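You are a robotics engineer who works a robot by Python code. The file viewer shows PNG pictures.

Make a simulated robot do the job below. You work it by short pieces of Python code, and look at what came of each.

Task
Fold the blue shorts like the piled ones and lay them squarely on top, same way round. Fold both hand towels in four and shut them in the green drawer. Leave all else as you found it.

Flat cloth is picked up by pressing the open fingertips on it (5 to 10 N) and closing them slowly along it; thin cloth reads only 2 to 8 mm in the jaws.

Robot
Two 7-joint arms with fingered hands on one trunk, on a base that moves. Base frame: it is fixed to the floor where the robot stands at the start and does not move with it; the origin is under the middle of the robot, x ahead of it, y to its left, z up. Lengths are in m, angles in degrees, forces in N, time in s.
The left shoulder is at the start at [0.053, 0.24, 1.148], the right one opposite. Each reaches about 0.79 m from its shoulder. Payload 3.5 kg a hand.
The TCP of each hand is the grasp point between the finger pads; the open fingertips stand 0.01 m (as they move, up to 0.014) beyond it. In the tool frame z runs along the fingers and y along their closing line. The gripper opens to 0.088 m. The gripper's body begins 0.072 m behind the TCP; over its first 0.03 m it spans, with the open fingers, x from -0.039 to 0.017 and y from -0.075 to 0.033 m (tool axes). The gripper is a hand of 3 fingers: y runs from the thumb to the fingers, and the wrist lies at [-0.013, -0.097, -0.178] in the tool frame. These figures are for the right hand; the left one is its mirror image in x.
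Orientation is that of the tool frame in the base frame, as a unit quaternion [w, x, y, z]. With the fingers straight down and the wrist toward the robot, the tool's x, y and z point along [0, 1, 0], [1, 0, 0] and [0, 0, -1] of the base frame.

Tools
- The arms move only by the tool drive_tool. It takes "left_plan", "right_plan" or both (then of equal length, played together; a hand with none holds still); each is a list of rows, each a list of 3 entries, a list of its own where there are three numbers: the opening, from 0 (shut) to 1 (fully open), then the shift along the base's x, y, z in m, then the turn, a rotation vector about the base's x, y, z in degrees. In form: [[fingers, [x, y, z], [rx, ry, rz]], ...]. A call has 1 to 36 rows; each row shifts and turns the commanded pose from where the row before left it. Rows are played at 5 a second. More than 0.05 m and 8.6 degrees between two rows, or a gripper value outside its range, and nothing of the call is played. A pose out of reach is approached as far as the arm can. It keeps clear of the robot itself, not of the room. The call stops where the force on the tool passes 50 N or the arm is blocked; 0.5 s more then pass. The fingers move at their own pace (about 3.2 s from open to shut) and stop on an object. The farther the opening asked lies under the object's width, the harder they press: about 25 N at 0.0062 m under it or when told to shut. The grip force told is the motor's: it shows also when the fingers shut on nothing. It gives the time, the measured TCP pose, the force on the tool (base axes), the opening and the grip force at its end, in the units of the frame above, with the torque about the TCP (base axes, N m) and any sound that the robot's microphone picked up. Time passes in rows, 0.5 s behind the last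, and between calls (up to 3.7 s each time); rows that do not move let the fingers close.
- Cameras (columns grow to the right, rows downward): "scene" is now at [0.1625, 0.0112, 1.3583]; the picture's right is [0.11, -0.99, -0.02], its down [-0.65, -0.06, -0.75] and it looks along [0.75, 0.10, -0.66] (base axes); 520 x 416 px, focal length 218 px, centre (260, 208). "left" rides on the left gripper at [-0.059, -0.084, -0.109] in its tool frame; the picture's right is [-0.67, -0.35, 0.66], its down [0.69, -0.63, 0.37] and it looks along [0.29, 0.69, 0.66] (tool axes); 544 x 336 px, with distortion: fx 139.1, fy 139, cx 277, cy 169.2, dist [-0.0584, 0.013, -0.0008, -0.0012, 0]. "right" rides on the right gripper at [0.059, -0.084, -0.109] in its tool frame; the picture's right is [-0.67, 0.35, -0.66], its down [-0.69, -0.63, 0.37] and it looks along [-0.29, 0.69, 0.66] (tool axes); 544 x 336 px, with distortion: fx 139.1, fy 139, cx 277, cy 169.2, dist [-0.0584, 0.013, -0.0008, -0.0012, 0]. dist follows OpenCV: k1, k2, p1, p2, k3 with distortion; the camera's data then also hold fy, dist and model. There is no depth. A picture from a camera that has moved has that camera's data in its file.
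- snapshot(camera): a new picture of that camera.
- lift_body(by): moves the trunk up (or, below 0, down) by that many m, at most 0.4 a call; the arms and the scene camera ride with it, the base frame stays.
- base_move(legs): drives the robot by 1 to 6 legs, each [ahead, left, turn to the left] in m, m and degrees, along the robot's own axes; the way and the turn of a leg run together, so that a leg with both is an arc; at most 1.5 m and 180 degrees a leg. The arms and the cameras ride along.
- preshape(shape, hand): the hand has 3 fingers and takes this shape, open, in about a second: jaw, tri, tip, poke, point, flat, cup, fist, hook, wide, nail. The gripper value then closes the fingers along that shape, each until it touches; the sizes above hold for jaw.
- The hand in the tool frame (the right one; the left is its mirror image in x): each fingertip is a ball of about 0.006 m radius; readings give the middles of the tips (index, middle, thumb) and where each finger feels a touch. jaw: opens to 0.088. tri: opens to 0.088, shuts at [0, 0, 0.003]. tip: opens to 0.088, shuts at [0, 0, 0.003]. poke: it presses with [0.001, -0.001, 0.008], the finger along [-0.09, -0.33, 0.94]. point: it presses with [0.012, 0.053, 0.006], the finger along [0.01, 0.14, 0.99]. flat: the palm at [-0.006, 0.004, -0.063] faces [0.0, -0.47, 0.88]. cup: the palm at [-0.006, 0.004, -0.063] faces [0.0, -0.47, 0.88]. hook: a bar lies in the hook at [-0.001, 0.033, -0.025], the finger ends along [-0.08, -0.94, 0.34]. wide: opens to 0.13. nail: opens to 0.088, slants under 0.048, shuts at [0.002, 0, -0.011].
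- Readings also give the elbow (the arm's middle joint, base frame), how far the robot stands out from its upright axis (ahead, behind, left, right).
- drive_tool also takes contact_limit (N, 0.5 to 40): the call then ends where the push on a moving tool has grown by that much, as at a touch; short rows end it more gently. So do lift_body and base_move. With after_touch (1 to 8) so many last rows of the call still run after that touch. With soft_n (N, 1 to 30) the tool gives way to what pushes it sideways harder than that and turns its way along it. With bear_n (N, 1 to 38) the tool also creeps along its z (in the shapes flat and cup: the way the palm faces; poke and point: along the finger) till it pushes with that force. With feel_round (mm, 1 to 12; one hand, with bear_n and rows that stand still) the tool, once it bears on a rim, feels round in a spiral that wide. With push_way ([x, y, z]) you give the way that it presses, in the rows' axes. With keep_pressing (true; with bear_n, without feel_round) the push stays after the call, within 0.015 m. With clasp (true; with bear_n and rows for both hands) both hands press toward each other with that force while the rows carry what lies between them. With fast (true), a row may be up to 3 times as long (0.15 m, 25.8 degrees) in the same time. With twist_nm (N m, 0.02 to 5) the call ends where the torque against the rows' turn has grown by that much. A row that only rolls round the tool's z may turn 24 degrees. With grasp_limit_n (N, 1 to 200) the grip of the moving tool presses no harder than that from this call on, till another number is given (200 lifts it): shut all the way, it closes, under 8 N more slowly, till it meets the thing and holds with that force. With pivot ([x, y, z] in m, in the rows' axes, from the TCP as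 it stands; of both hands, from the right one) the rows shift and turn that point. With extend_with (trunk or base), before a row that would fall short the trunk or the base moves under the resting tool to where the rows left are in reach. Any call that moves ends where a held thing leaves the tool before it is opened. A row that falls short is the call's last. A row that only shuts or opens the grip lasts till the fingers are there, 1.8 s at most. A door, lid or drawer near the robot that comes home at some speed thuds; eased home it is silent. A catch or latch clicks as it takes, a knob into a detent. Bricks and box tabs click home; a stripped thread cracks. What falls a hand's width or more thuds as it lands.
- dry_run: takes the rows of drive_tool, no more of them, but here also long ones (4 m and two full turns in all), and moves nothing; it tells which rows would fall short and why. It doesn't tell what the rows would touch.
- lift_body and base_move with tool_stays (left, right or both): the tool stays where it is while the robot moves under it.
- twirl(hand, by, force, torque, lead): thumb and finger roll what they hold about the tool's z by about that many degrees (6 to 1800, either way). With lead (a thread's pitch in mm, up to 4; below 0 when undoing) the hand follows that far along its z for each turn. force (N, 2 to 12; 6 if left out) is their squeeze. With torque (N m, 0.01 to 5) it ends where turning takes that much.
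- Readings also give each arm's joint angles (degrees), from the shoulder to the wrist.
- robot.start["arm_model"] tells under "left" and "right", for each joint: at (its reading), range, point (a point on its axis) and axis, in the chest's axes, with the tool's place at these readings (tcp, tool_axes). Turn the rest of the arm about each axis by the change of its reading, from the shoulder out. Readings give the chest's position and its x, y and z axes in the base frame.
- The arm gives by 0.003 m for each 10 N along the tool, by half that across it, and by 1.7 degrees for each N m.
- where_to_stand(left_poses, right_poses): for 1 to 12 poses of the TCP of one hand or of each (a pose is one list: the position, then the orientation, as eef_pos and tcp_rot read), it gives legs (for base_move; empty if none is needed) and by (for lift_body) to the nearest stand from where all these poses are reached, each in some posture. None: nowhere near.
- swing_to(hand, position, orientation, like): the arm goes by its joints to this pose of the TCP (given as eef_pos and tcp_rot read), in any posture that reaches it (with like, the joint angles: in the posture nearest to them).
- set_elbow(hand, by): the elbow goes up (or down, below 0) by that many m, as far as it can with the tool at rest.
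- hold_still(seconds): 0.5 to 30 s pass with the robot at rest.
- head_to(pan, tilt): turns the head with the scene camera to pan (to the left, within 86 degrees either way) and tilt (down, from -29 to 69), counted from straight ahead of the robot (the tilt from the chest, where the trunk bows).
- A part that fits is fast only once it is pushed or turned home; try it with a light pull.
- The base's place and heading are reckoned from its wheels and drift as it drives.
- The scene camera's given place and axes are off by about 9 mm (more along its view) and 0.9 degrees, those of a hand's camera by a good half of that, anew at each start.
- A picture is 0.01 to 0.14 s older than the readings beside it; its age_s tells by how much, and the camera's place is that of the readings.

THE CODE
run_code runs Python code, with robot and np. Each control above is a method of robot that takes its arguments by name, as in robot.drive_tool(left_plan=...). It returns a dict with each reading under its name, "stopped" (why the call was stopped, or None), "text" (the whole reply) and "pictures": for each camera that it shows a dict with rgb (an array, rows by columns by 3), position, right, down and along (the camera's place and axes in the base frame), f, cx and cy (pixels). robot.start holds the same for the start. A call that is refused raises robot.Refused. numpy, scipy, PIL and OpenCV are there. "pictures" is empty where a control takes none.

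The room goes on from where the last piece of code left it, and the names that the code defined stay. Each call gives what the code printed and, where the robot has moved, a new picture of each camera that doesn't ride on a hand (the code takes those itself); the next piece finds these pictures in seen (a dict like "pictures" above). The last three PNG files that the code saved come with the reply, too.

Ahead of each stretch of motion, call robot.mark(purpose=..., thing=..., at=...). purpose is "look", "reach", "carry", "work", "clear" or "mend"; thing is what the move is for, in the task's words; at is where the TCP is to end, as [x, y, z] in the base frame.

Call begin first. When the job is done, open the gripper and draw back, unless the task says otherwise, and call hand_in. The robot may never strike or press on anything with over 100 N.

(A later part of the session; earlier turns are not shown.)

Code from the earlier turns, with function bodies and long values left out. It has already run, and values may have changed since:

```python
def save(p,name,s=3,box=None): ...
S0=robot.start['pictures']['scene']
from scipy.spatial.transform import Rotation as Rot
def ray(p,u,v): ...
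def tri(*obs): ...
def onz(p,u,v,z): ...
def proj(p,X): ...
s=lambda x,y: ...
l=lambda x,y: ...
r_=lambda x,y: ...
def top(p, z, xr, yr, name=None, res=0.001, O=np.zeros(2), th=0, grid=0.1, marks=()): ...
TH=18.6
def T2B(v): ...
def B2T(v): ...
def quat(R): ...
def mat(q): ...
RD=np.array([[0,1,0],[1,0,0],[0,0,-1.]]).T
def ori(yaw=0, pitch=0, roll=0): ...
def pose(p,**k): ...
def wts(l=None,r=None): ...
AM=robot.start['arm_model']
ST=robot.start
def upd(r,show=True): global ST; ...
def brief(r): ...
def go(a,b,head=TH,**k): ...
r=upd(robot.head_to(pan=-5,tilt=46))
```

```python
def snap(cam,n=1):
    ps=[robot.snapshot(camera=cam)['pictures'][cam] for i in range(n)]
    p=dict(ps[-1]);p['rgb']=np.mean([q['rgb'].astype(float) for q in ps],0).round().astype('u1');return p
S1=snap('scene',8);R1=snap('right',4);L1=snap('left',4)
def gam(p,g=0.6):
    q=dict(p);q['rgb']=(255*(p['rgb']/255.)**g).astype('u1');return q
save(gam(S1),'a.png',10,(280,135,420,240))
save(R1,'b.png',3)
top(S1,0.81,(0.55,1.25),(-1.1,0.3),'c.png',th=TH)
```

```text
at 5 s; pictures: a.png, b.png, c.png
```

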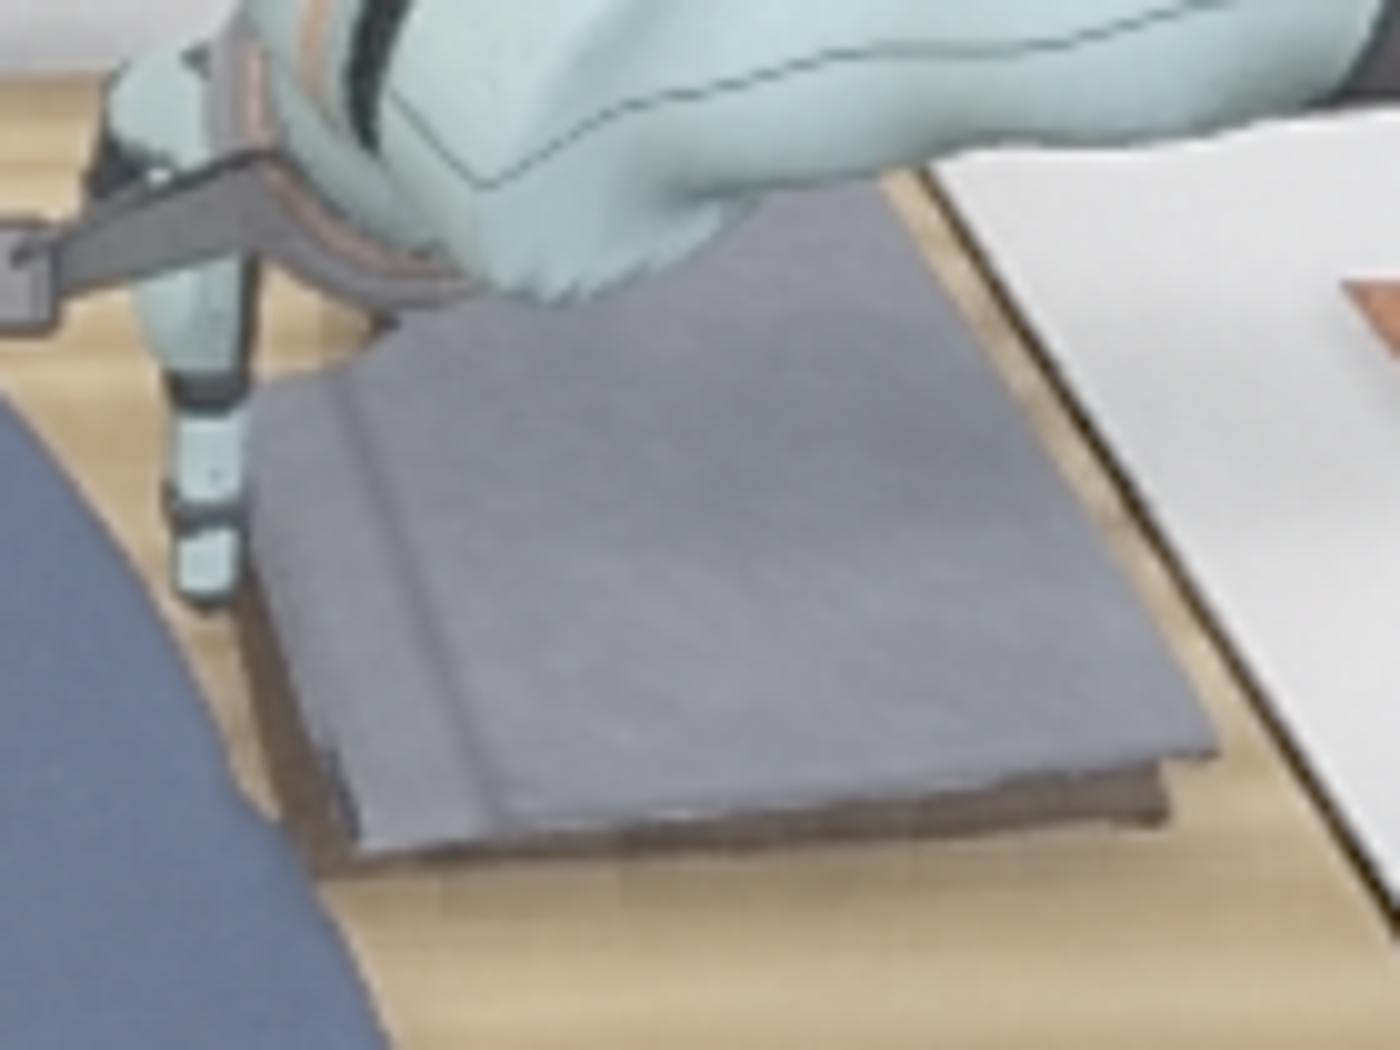

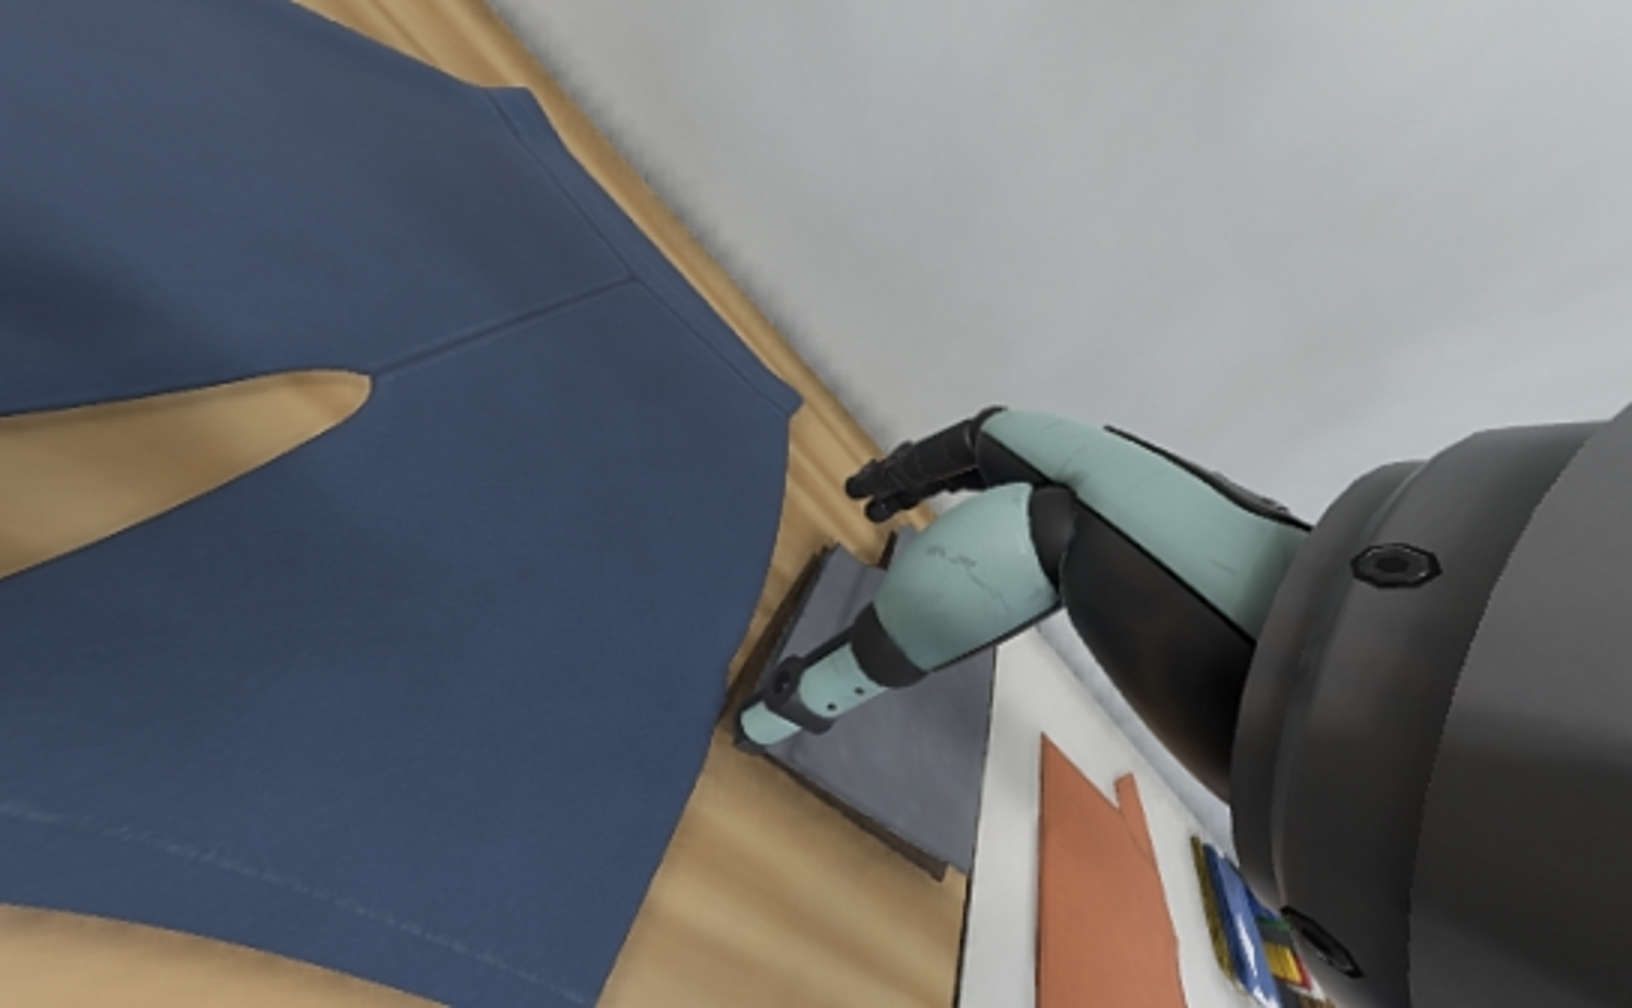

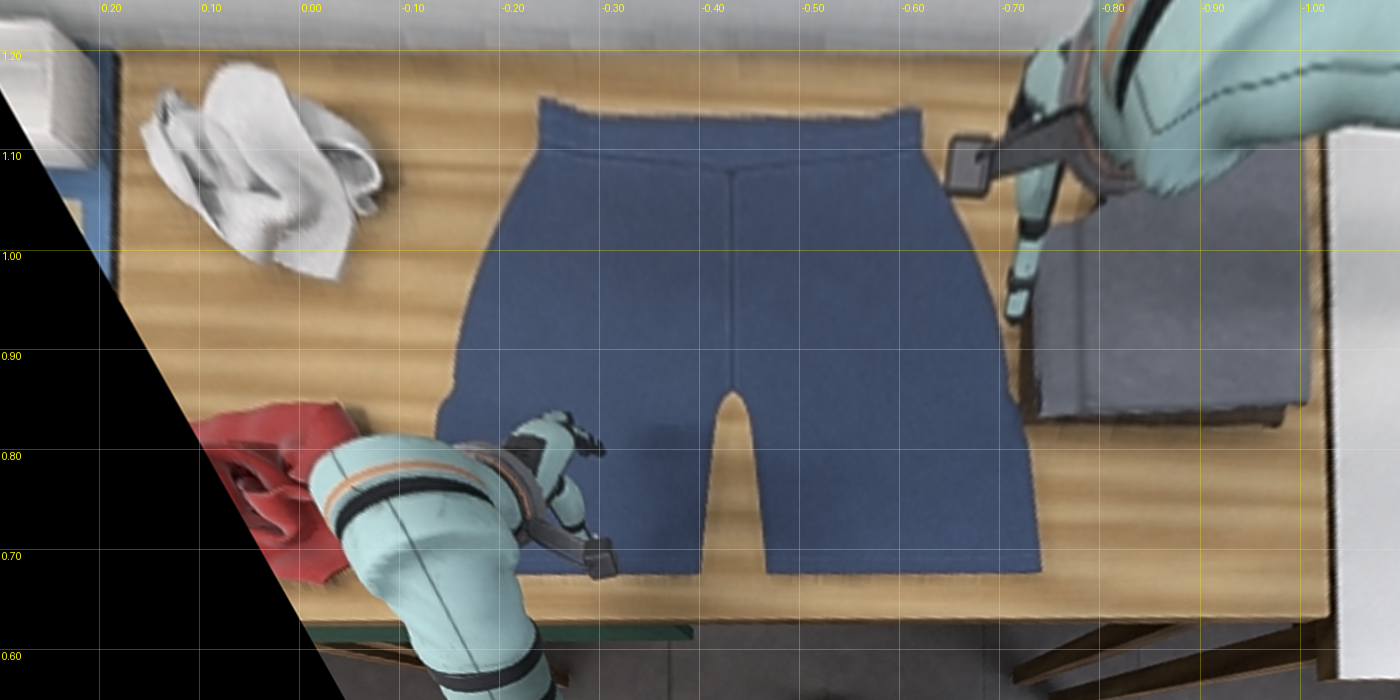

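```python
save(gam(L1),'a.png',3)
save(gam(R1,0.5),'b.png',9,(225,160,345,305))
for a in (1.06,1.10):
  for yaw in (-30,-45):
    print(a,yaw); wts(l=[pose([a,-0.61,0.815],yaw=yaw)],r=[pose([0.70,-0.715,0.815],yaw=45)])
x=wts(l=[pose([1.1,-0.61,0.815],yaw=-40),pose([1.1,-0.25,0.83],yaw=-20)],r=[pose([0.70,-0.715,0.815],yaw=45),pose([0.70,-0.15,0.83],yaw=60)])
x=wts(r=[pose([1.1,-0.61,0.815],yaw=20),pose([1.1,-0.25,0.83],yaw=40)],l=[pose([0.70,-0.715,0.815],yaw=-60),pose([0.70,-0.15,0.83],yaw=-45)])
def cur(h): return np.array(ST[h+'_eef_pos']),mat(ST[h+'_tcp_rot'])
def row_to(h,pT,R,g=1):
    p,R0=cur(h)
    return [g,[float(v) for v in T2B(pT)-p],[float(v) for v in Rot.from_matrix(R@R0.T).as_rotvec(degrees=True)]]
print(robot.dry_run(left_plan=[row_to('left',[1.1,-0.61,0.82],ori(-35))],right_plan=[row_to('right',[0.7,-0.715,0.82],ori(45))])['text'])
```

```text
1.06 -30
legs: [[0.0, 0.0, -30.0]] | by: -0.1
1.06 -45
legs: [[0.0, 0.0, -30.0]] | by: -0.1
1.1 -30
legs: [[0.0, 0.0, -30.0]] | by: -0.2
1.1 -45
legs: [[0.0, 0.0, -30.0]] | by: -0.2
legs: None | by: None
legs: None | by: None
left hand would fall short: row 1 (row 1: the arm is stretched; short by 0.077 m and 5.0 degrees; the last pose is in reach with the trunk moved by -0.15 m; with extend_with the robot looks for a place from which the rows are in reach)
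left fingertips at the last pose, as now bent (base frame): [[1.282, -0.246, 0.819], [1.287, -0.233, 0.818], [1.188, -0.213, 0.82]]
right fingertips at the last pose, as now bent (base frame): [[0.908, -0.408, 0.819], [0.921, -0.414, 0.818], [0.868, -0.499, 0.82]]
at 5 s; pictures: scene, a.png, b.png
```

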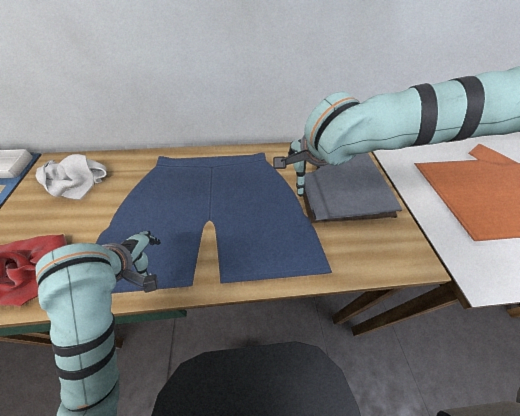

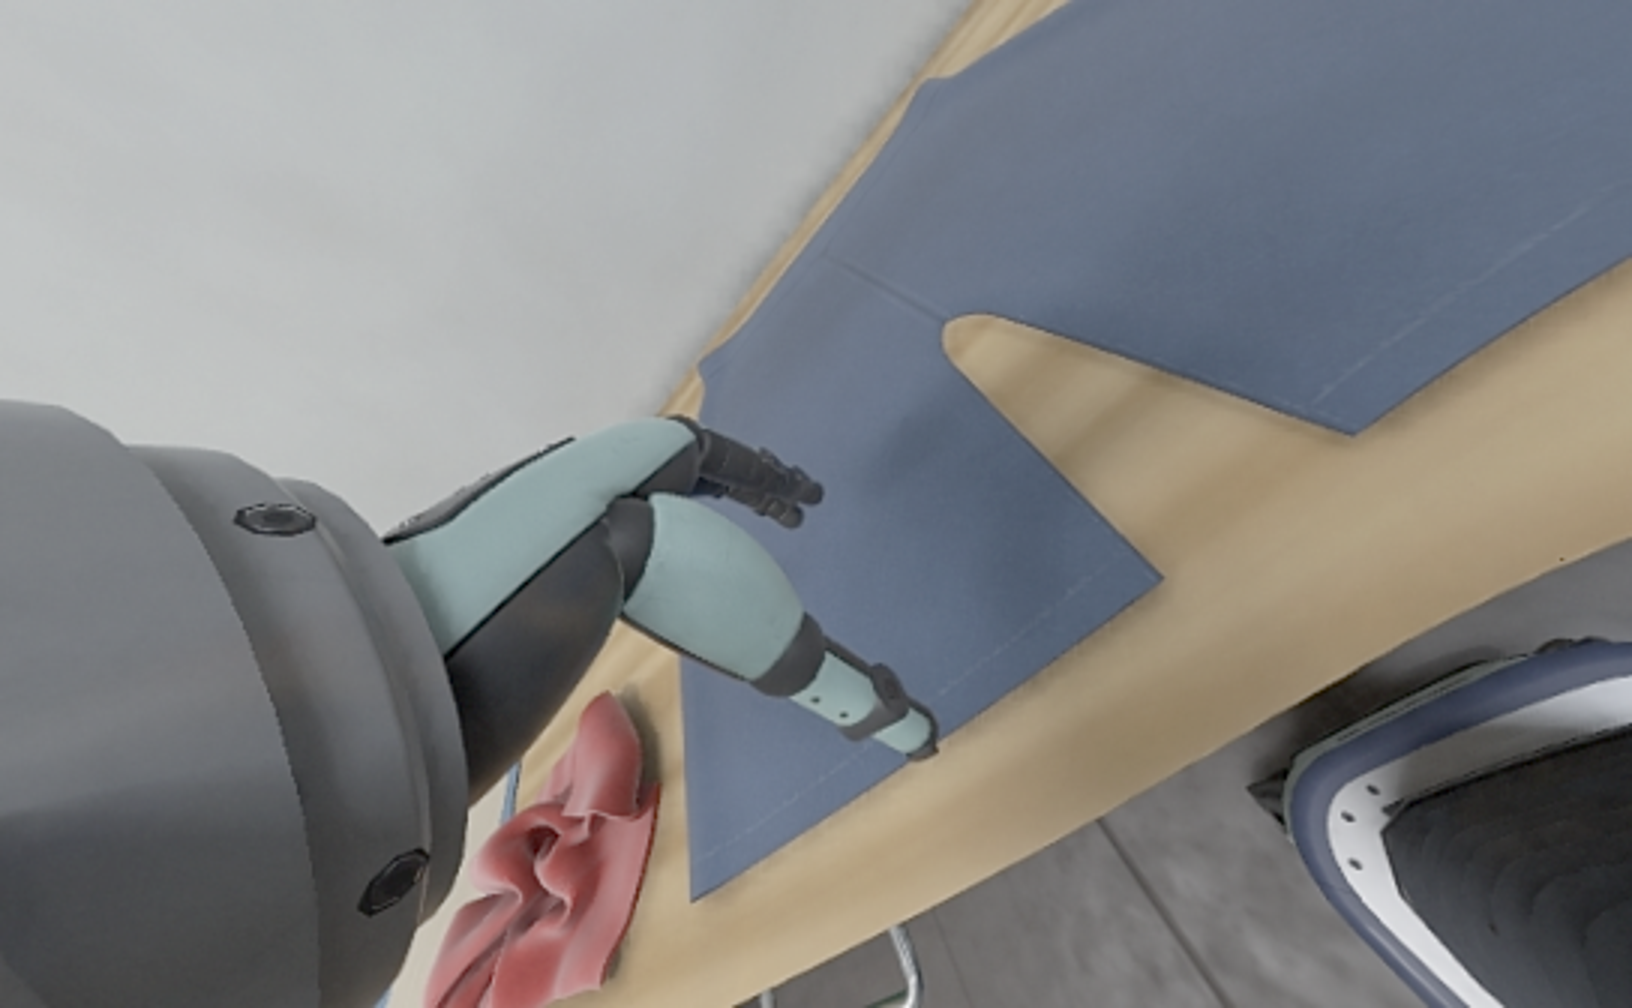

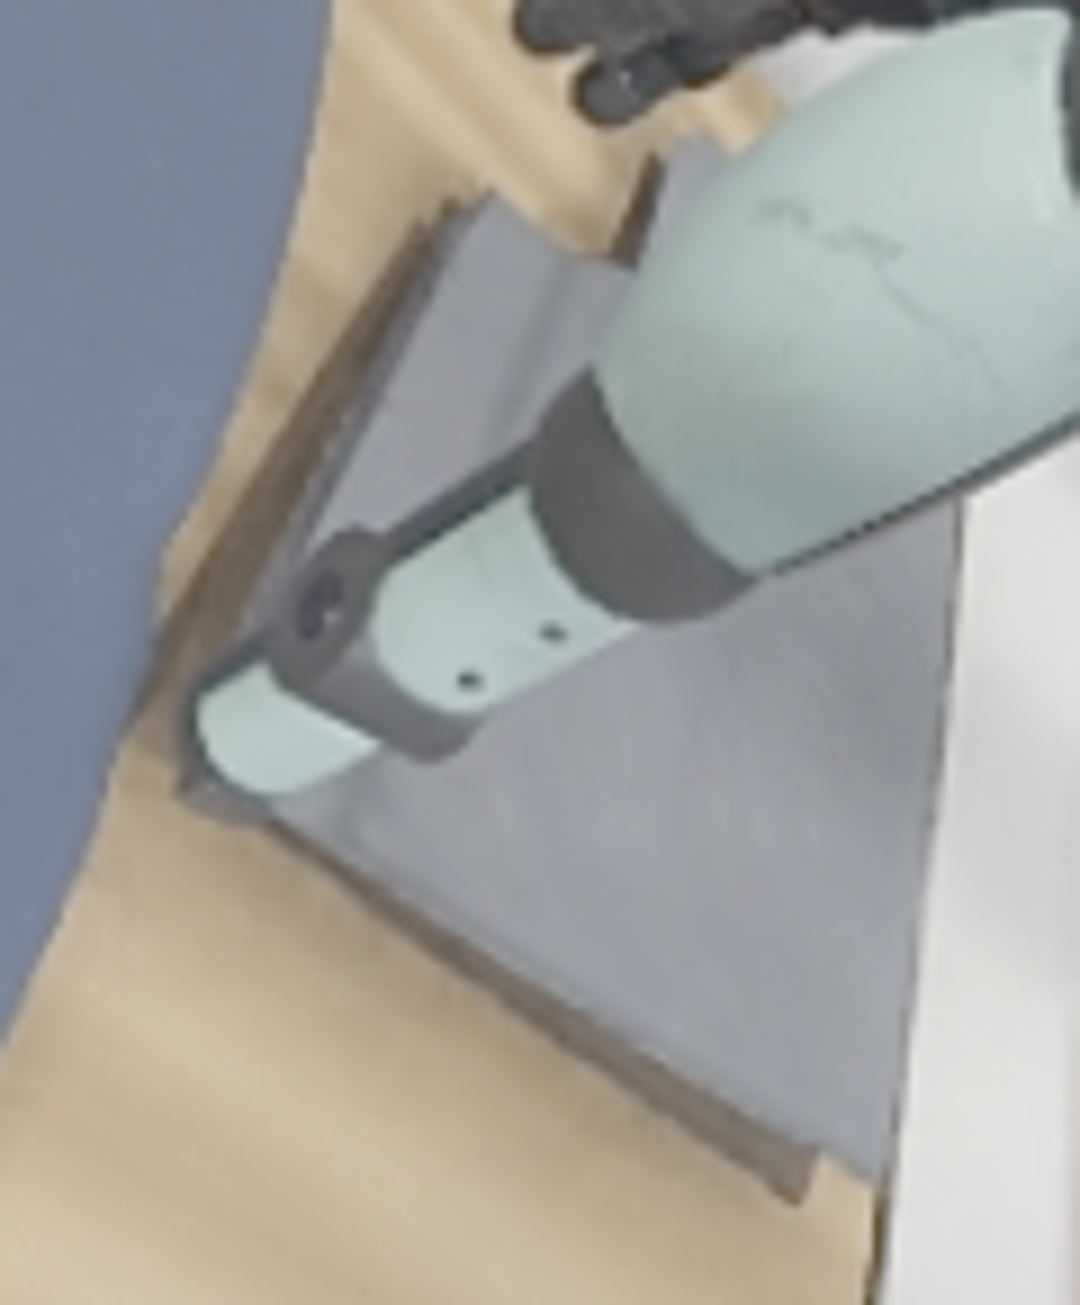

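```python
from scipy.optimize import least_squares
def fk(h,q):
    m=AM[h];R=np.eye(3);t=np.zeros(3);pts=[]
    for i in range(7):
        p=np.array(m['point'][i]);ax=np.array(m['axis'][i]);ax=ax/np.linalg.norm(ax)
        pts.append(R@p+t)
        Ri=Rot.from_rotvec(ax*np.radians(q[i]-m['at'][i])).as_matrix()
        t=R@(p-Ri@p)+t;R=R@Ri
    return R@np.array(m['tcp'])+t,R@np.array(m['tool_axes']).T,np.array(pts)
def chest(r=None):
    r=r or ST
    return np.array(r['chest position']),np.array(r['chest axes']).T
def fkw(h,q,C=None):
    c,Rc=C or chest();p,R,pts=fk(h,q)
    return Rc@p+c,Rc@R,pts@Rc.T+c
for h in ('left','right'):
    p,R,pts=fkw(h,ST[h+'_joint angles']);print(p,ST[h+'_eef_pos'],pts[3],ST[h+'_elbow']);print(R.round(2),mat(ST[h+'_tcp_rot']).round(2))
def ik(h,pT,R,q0,C=None,ez=None,w=0.002):
    rg=np.array(AM[h]['range']);P=T2B(pT);q0=np.clip(q0,rg[:,0]+.01,rg[:,1]-.01)
    def f(q):
        p,Rr,pts=fkw(h,q,C)
        e=list((p-P)*100)+list(Rot.from_matrix(Rr@R.T).as_rotvec()*20)+list((q-q0)*w)
        if ez is not None:e.append((pts[3][2]-ez)*3)
        return e
    s_=least_squares(f,q0,bounds=(rg[:,0],rg[:,1]),max_nfev=60)
    p,Rr,pts=fkw(h,s_.x,C)
    return s_.x,np.linalg.norm(p-P),np.degrees(Rot.from_matrix(Rr@R.T).magnitude()),B2T(pts)
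for z in (1.0,1.05):
  for ez in (0.9,1.0,1.1,1.2):
    q,e,ea,pts=ik('left',[0.92,-0.45,z],ori(-30),np.array([60,30,-40,100,60,-100,80.]),ez=ez);print(q.round(),round(e,4),round(ea,1),pts[3].round(3))
for tgt in ([1.1,-0.61,0.82],[1.08,-0.6,0.82],[1.06,-0.6,0.82],[1.04,-0.6,0.82],[1.12,-0.6,0.82],[1.15,-0.6,0.82],[1.18,-0.6,0.82]):
    print(tgt,robot.dry_run(left_plan=[row_to('left',tgt,ori(-30))])['text'].split('\n')[0])
```

```text
[ 0.79404701 -0.07373653  0.87428636] [0.796, -0.0732, 0.8721] [ 0.49806599 -0.11492054  0.8469799 ] [0.498, -0.115, 0.847]
[[-0.31  0.95  0.  ]
 [ 0.95  0.31 -0.  ]
 [-0.    0.   -1.  ]] [[-0.31  0.95 -0.  ]
 [ 0.95  0.31 -0.  ]
 [ 0.   -0.   -1.  ]]
[ 1.0116707  -0.35653463  1.00235235] [1.0136, -0.3558, 0.9997] [ 0.92654202 -0.67604121  1.25606885] [0.927, -0.676, 1.256]
[[-0.31  0.95  0.  ]
 [ 0.95  0.31  0.  ]
 [ 0.    0.   -1.  ]] [[-0.31  0.95 -0.  ]
 [ 0.95  0.31 -0.  ]
 [ 0.   -0.   -1.  ]]
[  56.    4.   -0.   98.   68. -135.   46.] 0.0 0.0 [ 0.662 -0.32   0.965]
[  59.   26.  -20.   99.   80. -117.   56.] 0.0 0.0 [ 0.682 -0.226  1.006]
[ 72.  45. -46.  99.  86. -91.  59.] 0.0 0.0 [ 0.693 -0.159  1.096]
[ 90.  55. -73. 100.  89. -68.  60.] 0.0 0.0 [ 0.692 -0.146  1.187]
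[  63.    3.    4.   97.   77. -148.   55.] 0.0001 0.0 [ 0.682 -0.333  0.996]
[  64.   18.  -10.   97.   84. -134.   60.] 0.0 0.0 [ 0.695 -0.266  1.015]
[  73.   42.  -36.   98.   92. -104.   61.] 0.0 0.0 [ 0.701 -0.176  1.098]
[ 90.  55. -64.  99.  96. -79.  60.] 0.0 0.0 [ 0.693 -0.148  1.189]
[1.1, -0.61, 0.82] left hand would fall short: row 1 (row 1: the arm is stretched; short by 0.075 m and 5.0 degrees; the last pose is in reach with the trunk moved by -0.15 m; with extend_with the robot looks for a place from which the rows are in reach)
[1.08, -0.6, 0.82] left hand would fall short: row 1 (row 1: the arm is stretched; short by 0.053 m and 3.0 degrees; the last pose is in reach with the trunk moved by -0.2 m; with extend_with the robot looks for a place from which the rows are in reach)
[1.06, -0.6, 0.82] left hand would fall short: row 1 (row 1: the arm is stretched; short by 0.035 m and 2.0 degrees; the last pose is in reach with the trunk moved by -0.15 m; with extend_with the robot looks for a place from which the rows are in reach)
[1.04, -0.6, 0.82] left hand would fall short: row 1 (row 1: the arm is stretched; short by 0.016 m and 1.0 degrees; the last pose is in reach with the trunk moved by -0.1 m; with extend_with the robot looks for a place from which the rows are in reach)
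[1.12, -0.6, 0.82] left hand would fall short: row 1 (row 1: the arm is stretched; short by 0.089 m and 6.0 degrees; the last pose is in reach with the trunk moved by -0.15 m; with extend_with the robot looks for a place from which the rows are in reach)
[1.15, -0.6, 0.82] left hand would fall short: row 1 (row 1: the arm is stretched; short by 0.116 m and 6.0 degrees; no clear posture reaches the last pose from here; it does with the base 0.1 m ahead and 0.0 to the left and the trunk moved by -0.15; with extend_with the robot looks for a place from which the rows are in reach)
[1.18, -0.6, 0.82] left hand would fall short: row 1 (row 1: the arm is stretched; short by 0.143 m and 8.0 degrees; no clear posture reaches the last pose from here; it does with the base 0.2 m ahead and 0.0 to the left and the trunk moved by -0.15; with extend_with the robot looks for a place from which the rows are in reach)
at 5 s; pictures: scene
```

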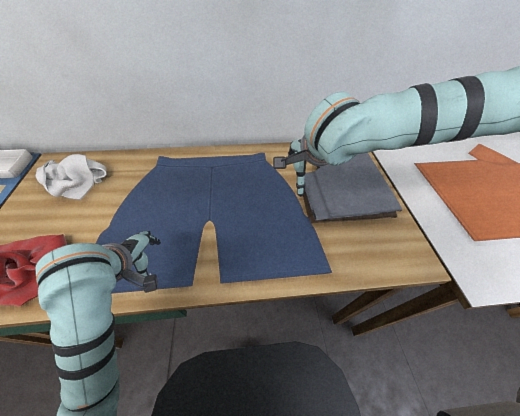

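```python
for a in (1.08,1.12,1.16,1.2,1.24,1.28,1.32):
    print(a,end=' ');wts(l=[pose([a,-0.35,0.82])],r=[pose([a,-0.7,0.82])])
print('--')
for a in (0.75,0.70,0.66,0.62):
    print(a,end=' ');wts(l=[pose([1.11,-0.40,0.82],yaw=-10)],r=[pose([a,-0.55,0.82],yaw=45)])
```

```text
1.08 legs: [[0.075, 0.0, 0.0]] | by: -0.1
1.12 legs: [[0.075, 0.0, 0.0]] | by: -0.2
1.16 legs: [[0.15, -0.075, 0.0]] | by: -0.1
1.2 legs: [[0.225, -0.075, 0.0]] | by: -0.1
1.24 legs: [[0.225, -0.075, 0.0]] | by: -0.1
1.28 legs: [[0.225, -0.075, 0.0]] | by: -0.1
1.32 legs: [[0.225, -0.075, 0.0]] | by: -0.1
--
0.75 legs: [[0.0, 0.0, -15.0]] | by: -0.2
0.7 legs: [[0.075, 0.0, 0.0], [0.0, 0.0, -15.0]] | by: -0.1
0.66 legs: [[0.0, 0.0, -30.0]] | by: -0.1
0.62 legs: [[0.0, 0.0, -30.0]] | by: -0.1
at 5 s; pictures: scene
```

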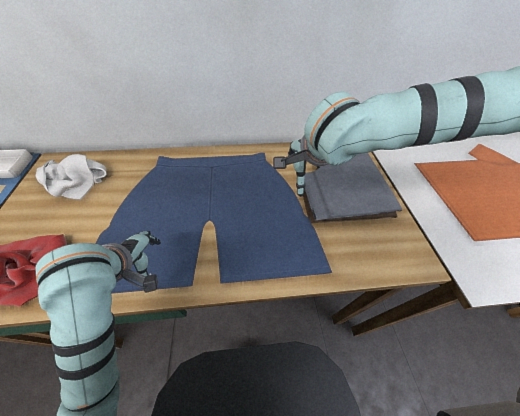

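```python
def triT(*o):
    X,e=tri(*o);return B2T(X).round(4),e
def onT(p,u,v,z): return B2T(onz(p,u,v,z)).round(4)
s1=lambda x,y:(S1,280+x/10-.5,135+y/10-.5)
r1=lambda x,y:(R1,225+x/9-.5,160+y/9-.5)
r3=lambda x,y:(R1,x/3-.5,y/3-.5)
l3=lambda x,y:(L1,x/3-.5,y/3-.5)
print('near right top',triT(s1(1218,748),r1(885,1180)))
print('near right brown',triT(s1(1168,822),r1(798,1203)))
print('line far',triT(s1(335,370),r1(578,260)))
print('line near',triT(s1(497,832),r1(350,850)))
print('crotch',triT(r3(372,383),l3(946,325)))
print('waist l',triT(r3(527,89),l3(700,360)))
print('waist r',triT(r3(803,402),l3(922,80)))
print('seam T',triT(r3(637,277),l3(825,256)))
for u,v in [(339,322),(357,333)]: print('foot',onT(S1,u,v,0))
q,e,ea,pts=ik('right',[0.99,-0.80,0.90],ori(-30),np.array(ST['right_joint angles']));print(q.round(),e,ea,pts[3])
print(robot.dry_run(right_plan=[row_to('right',[0.99,-0.80,0.90],ori(-30))])['text'])
top(R1,0.81,(0.6,1.2),(-1.05,-0.1),'a.png',th=TH)
top(L1,0.81,(0.6,1.2),(-0.85,0.1),'b.png',th=TH)
```

```text
near right top (array([ 0.8361, -0.9853,  0.8438]), [0.0085, 0.0085])
near right brown (array([ 0.8247, -0.9768,  0.8227]), [0.0081, 0.0081])
line far (array([ 0.9738, -0.7509,  0.8783]), [0.0091, 0.0091])
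line near (array([ 0.8357, -0.7828,  0.8257]), [0.0099, 0.0099])
crotch (array([ 0.8769, -0.4379,  0.8057]), [0.0013, 0.0013])
waist l (array([ 1.157 , -0.2606,  0.8272]), [0.0034, 0.0034])
waist r (array([ 1.1645, -0.6321,  0.8145]), [0.0018, 0.0018])
seam T (array([ 1.1109, -0.4379,  0.8046]), [0.0039, 0.0039])
foot [ 0.6628 -1.0094  0.    ]
foot [ 0.6022 -1.0901  0.    ]
[ 92.  56. -96.  83.  79. -73. 112.] 6.613803478580953e-06 0.0009764237232640473 [ 0.68650432 -0.9238985   1.18309124]
every row is in reach
right fingertips at the last pose, as now bent (base frame): [[1.242, -0.447, 0.899], [1.24, -0.461, 0.898], [1.143, -0.433, 0.9]]
at 5 s; pictures: scene, a.png, b.png
```

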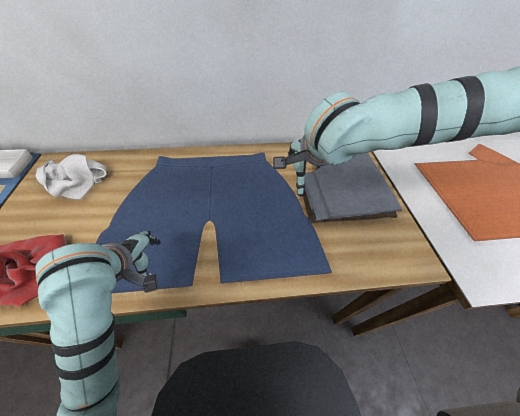

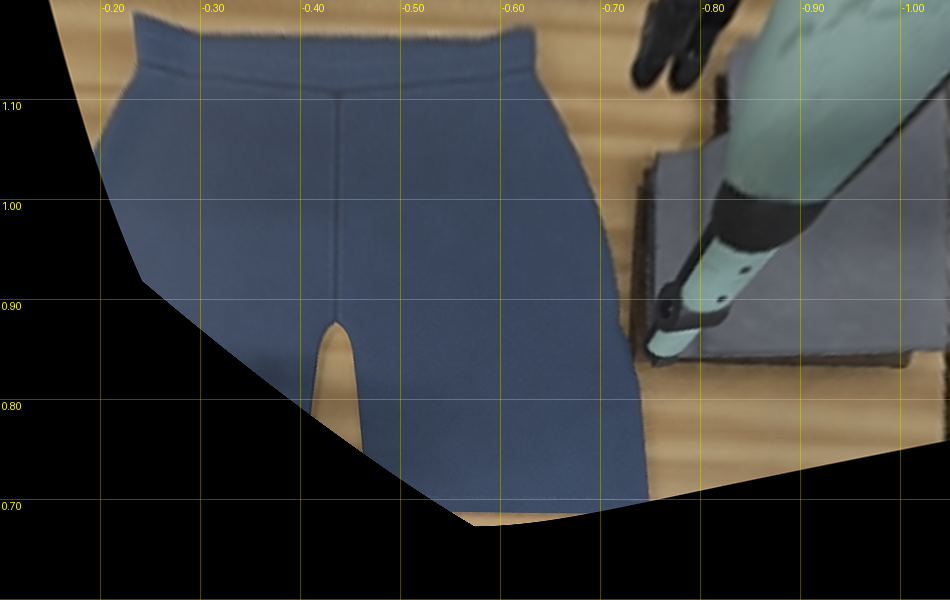

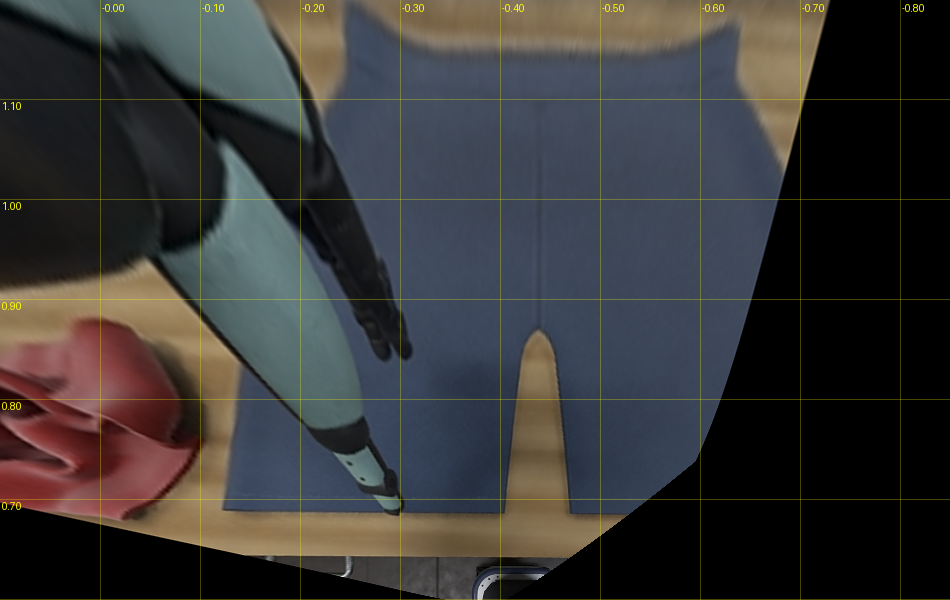

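```python
from scipy.spatial.transform import Slerp
from scipy.interpolate import PchipInterpolator
def curT(h): return B2T(ST[h+'_eef_pos'])
def curg(h): return GR[h]
GR={'left':1.0,'right':1.0}
def plan(W,step=0.04,astep=7.5,n=None,ease=True):
    # W: {hand:[(posT,R or None,grip or None),...]} equal number of waypoints
    hs=list(W);K=len(W[hs[0]]);D={}
    for h in hs:
        p,R=cur(h);P=[B2T(p)];Rs=[R];G=[GR[h]]
        for w in W[h]:
            P.append(np.array(w[0],float) if w[0] is not None else P[-1]);Rs.append(w[1] if len(w)>1 and w[1] is not None else Rs[-1]);G.append(w[2] if len(w)>2 and w[2] is not None else G[-1])
        D[h]=(np.array(P),Rot.from_matrix(np.array(Rs)),np.array(G))
    seg=np.array([max(max(np.linalg.norm(D[h][0][i+1]-D[h][0][i])/step,np.degrees((D[h][1][i+1]*D[h][1][i].inv()).magnitude())/astep,0.3) for h in hs) for i in range(K)])
    tk=np.r_[0,np.cumsum(seg)];N=n or int(np.ceil(tk[-1]*(1.12 if ease else 1)))
    while True:
        w=np.ones(N)
        if ease and N>=4: w[0]=w[-1]=0.5
        t=np.r_[0,np.cumsum(w)];t=np.clip(t/t[-1]*tk[-1],0,tk[-1]);out={};ok=True;ab={}
        for h in hs:
            P,Rs,G=D[h];Pi=PchipInterpolator(tk,P)(t);Ri=Slerp(tk,Rs)(t);Gi=np.interp(t,tk,G);rows=[]
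            for i in range(N):
                dp=T2B(Pi[i+1]-Pi[i]);dr=(Ri[i+1]*Ri[i].inv()).as_rotvec(degrees=True)
                if np.linalg.norm(dp)>0.0495 or np.linalg.norm(dr)>8.5: ok=False
                rows.append([float(np.clip(Gi[i+1],0,1)),[float(v) for v in dp],[float(v) for v in dr]])
            out[h+'_plan']=rows
        if ok: return out
        N+=1
def dry(W,**k):
    pl=plan(W,**k);t=robot.dry_run(**pl)['text'];print(len(list(pl.values())[0]),'rows:',' | '.join(x for x in t.split('\n') if 'fingertips' not in x));return t
def run(pl,**k):
    r=robot.drive_tool(**pl,**k)
    for n_,rows in pl.items(): GR[n_[:-5]]=rows[-1][0]
    return upd(r)
def move(W,step=0.04,astep=7.5,n=None,ease=True,**k):
    return run(plan(W,step,astep,n,ease),**k)
def mark(purpose,thing,atT): robot.mark(purpose=purpose,thing=thing,at=[round(float(v),3) for v in T2B(atT)])
mark('look','piled shorts',[0.99,-0.80,0.905])
r=move({'right':[([0.99,-0.80,0.905],ori(-30))]})
R2=snap('right',6)
save(gam(R2,0.7),'a.png',3)
top(gam(R2,0.7),0.84,(0.78,1.2),(-1.05,-0.65),'b.png',th=TH,res=0.0004,grid=0.05)
```

```text
t 7.6 stopped None
left T [ 0.7311 -0.3234  0.8722] F [ 1.   1.2 -0.5] open 0.0876 grip 0.1 elb [ 0.435 -0.268  0.847] q [6.8, 5.3, -4.4, 143.2, 48.7, -132.4, 56.9]
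right T [ 0.9894 -0.7993  0.9068] F [0.2 0.5 1.1] open 0.0876 grip 0.1 elb [ 0.684 -0.929  1.186] q [91.8, 56.8, -94.7, 84.6, 79.3, -75.1, 112.0]
   right joints allow a turn about the tool's z of : [80.0, -110.0]
at 8 s; pictures: scene, a.png, b.png
```

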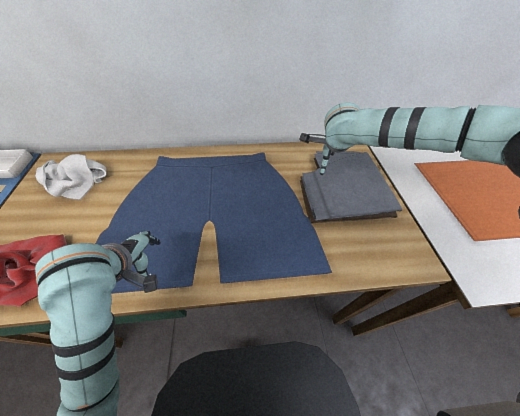

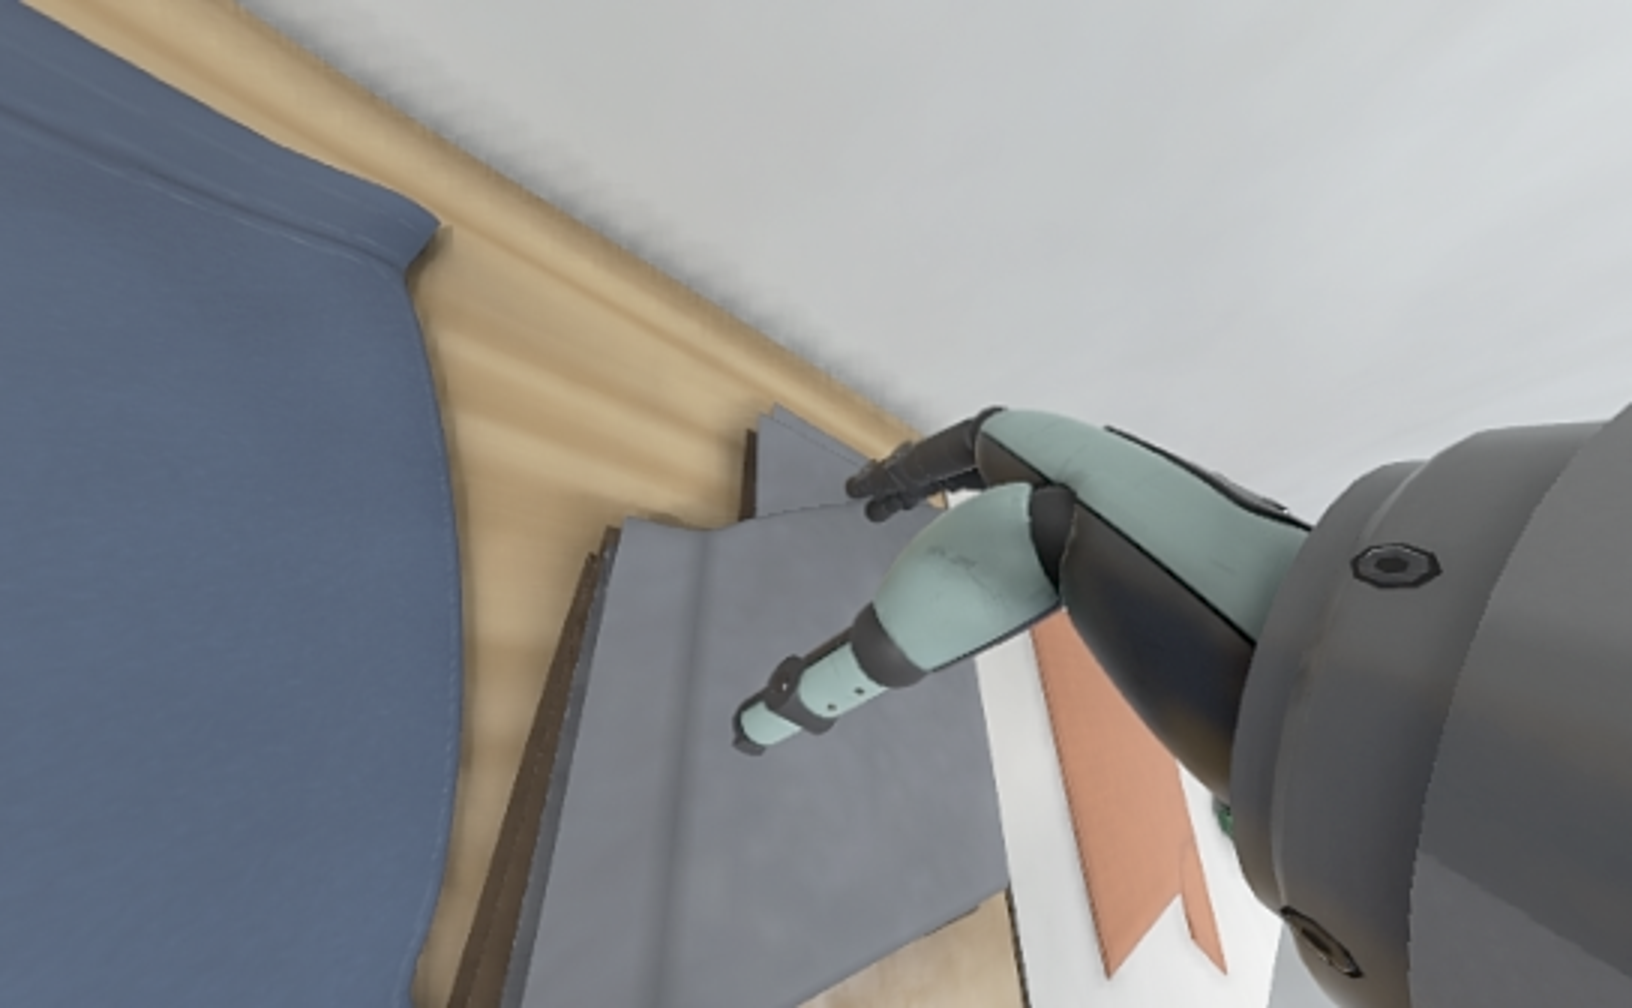

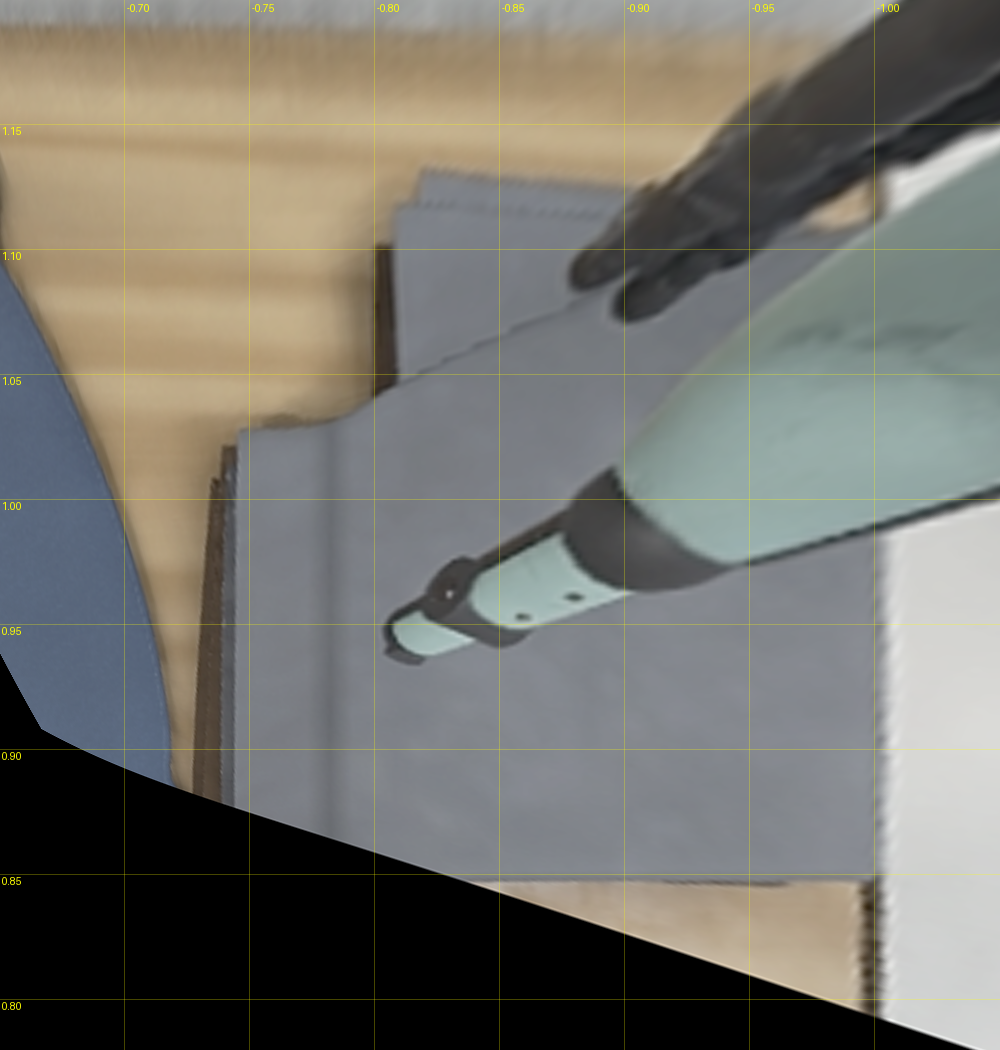

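```python
S2=snap('scene',8)
r2=lambda x,y:(R2,x/3-.5,y/3-.5)
print('waist far corner',triT(r1(492,190),r2(625,518)))
print('line far',triT(r1(578,260),r2(708,531)))
print('near right',triT(r1(885,1180),r2(1007,888)))
print('leg corner',triT(r1(700,135),r2(776,404)))
print('blue waist r',triT(r3(803,402),r2(441,223),l3(922,80)))
save(gam(S2),'a.png',10,(280,135,420,240))
save(S2,'b.png',4,(100,130,460,320))
```

```text
waist far corner (array([ 1.0338, -0.7492,  0.8244]), [0.001, 0.001])
line far (array([ 1.0388, -0.7912,  0.8241]), [0.0012, 0.0012])
near right (array([ 0.845 , -1.0067,  0.836 ]), [0.0013, 0.0013])
leg corner (array([ 1.1859, -0.8534,  0.7879]), [0.0011, 0.0011])
blue waist r (array([ 1.1695, -0.6345,  0.8117]), [0.0023, 0.0017, 0.0026])
at 8 s; pictures: a.png, b.png
```

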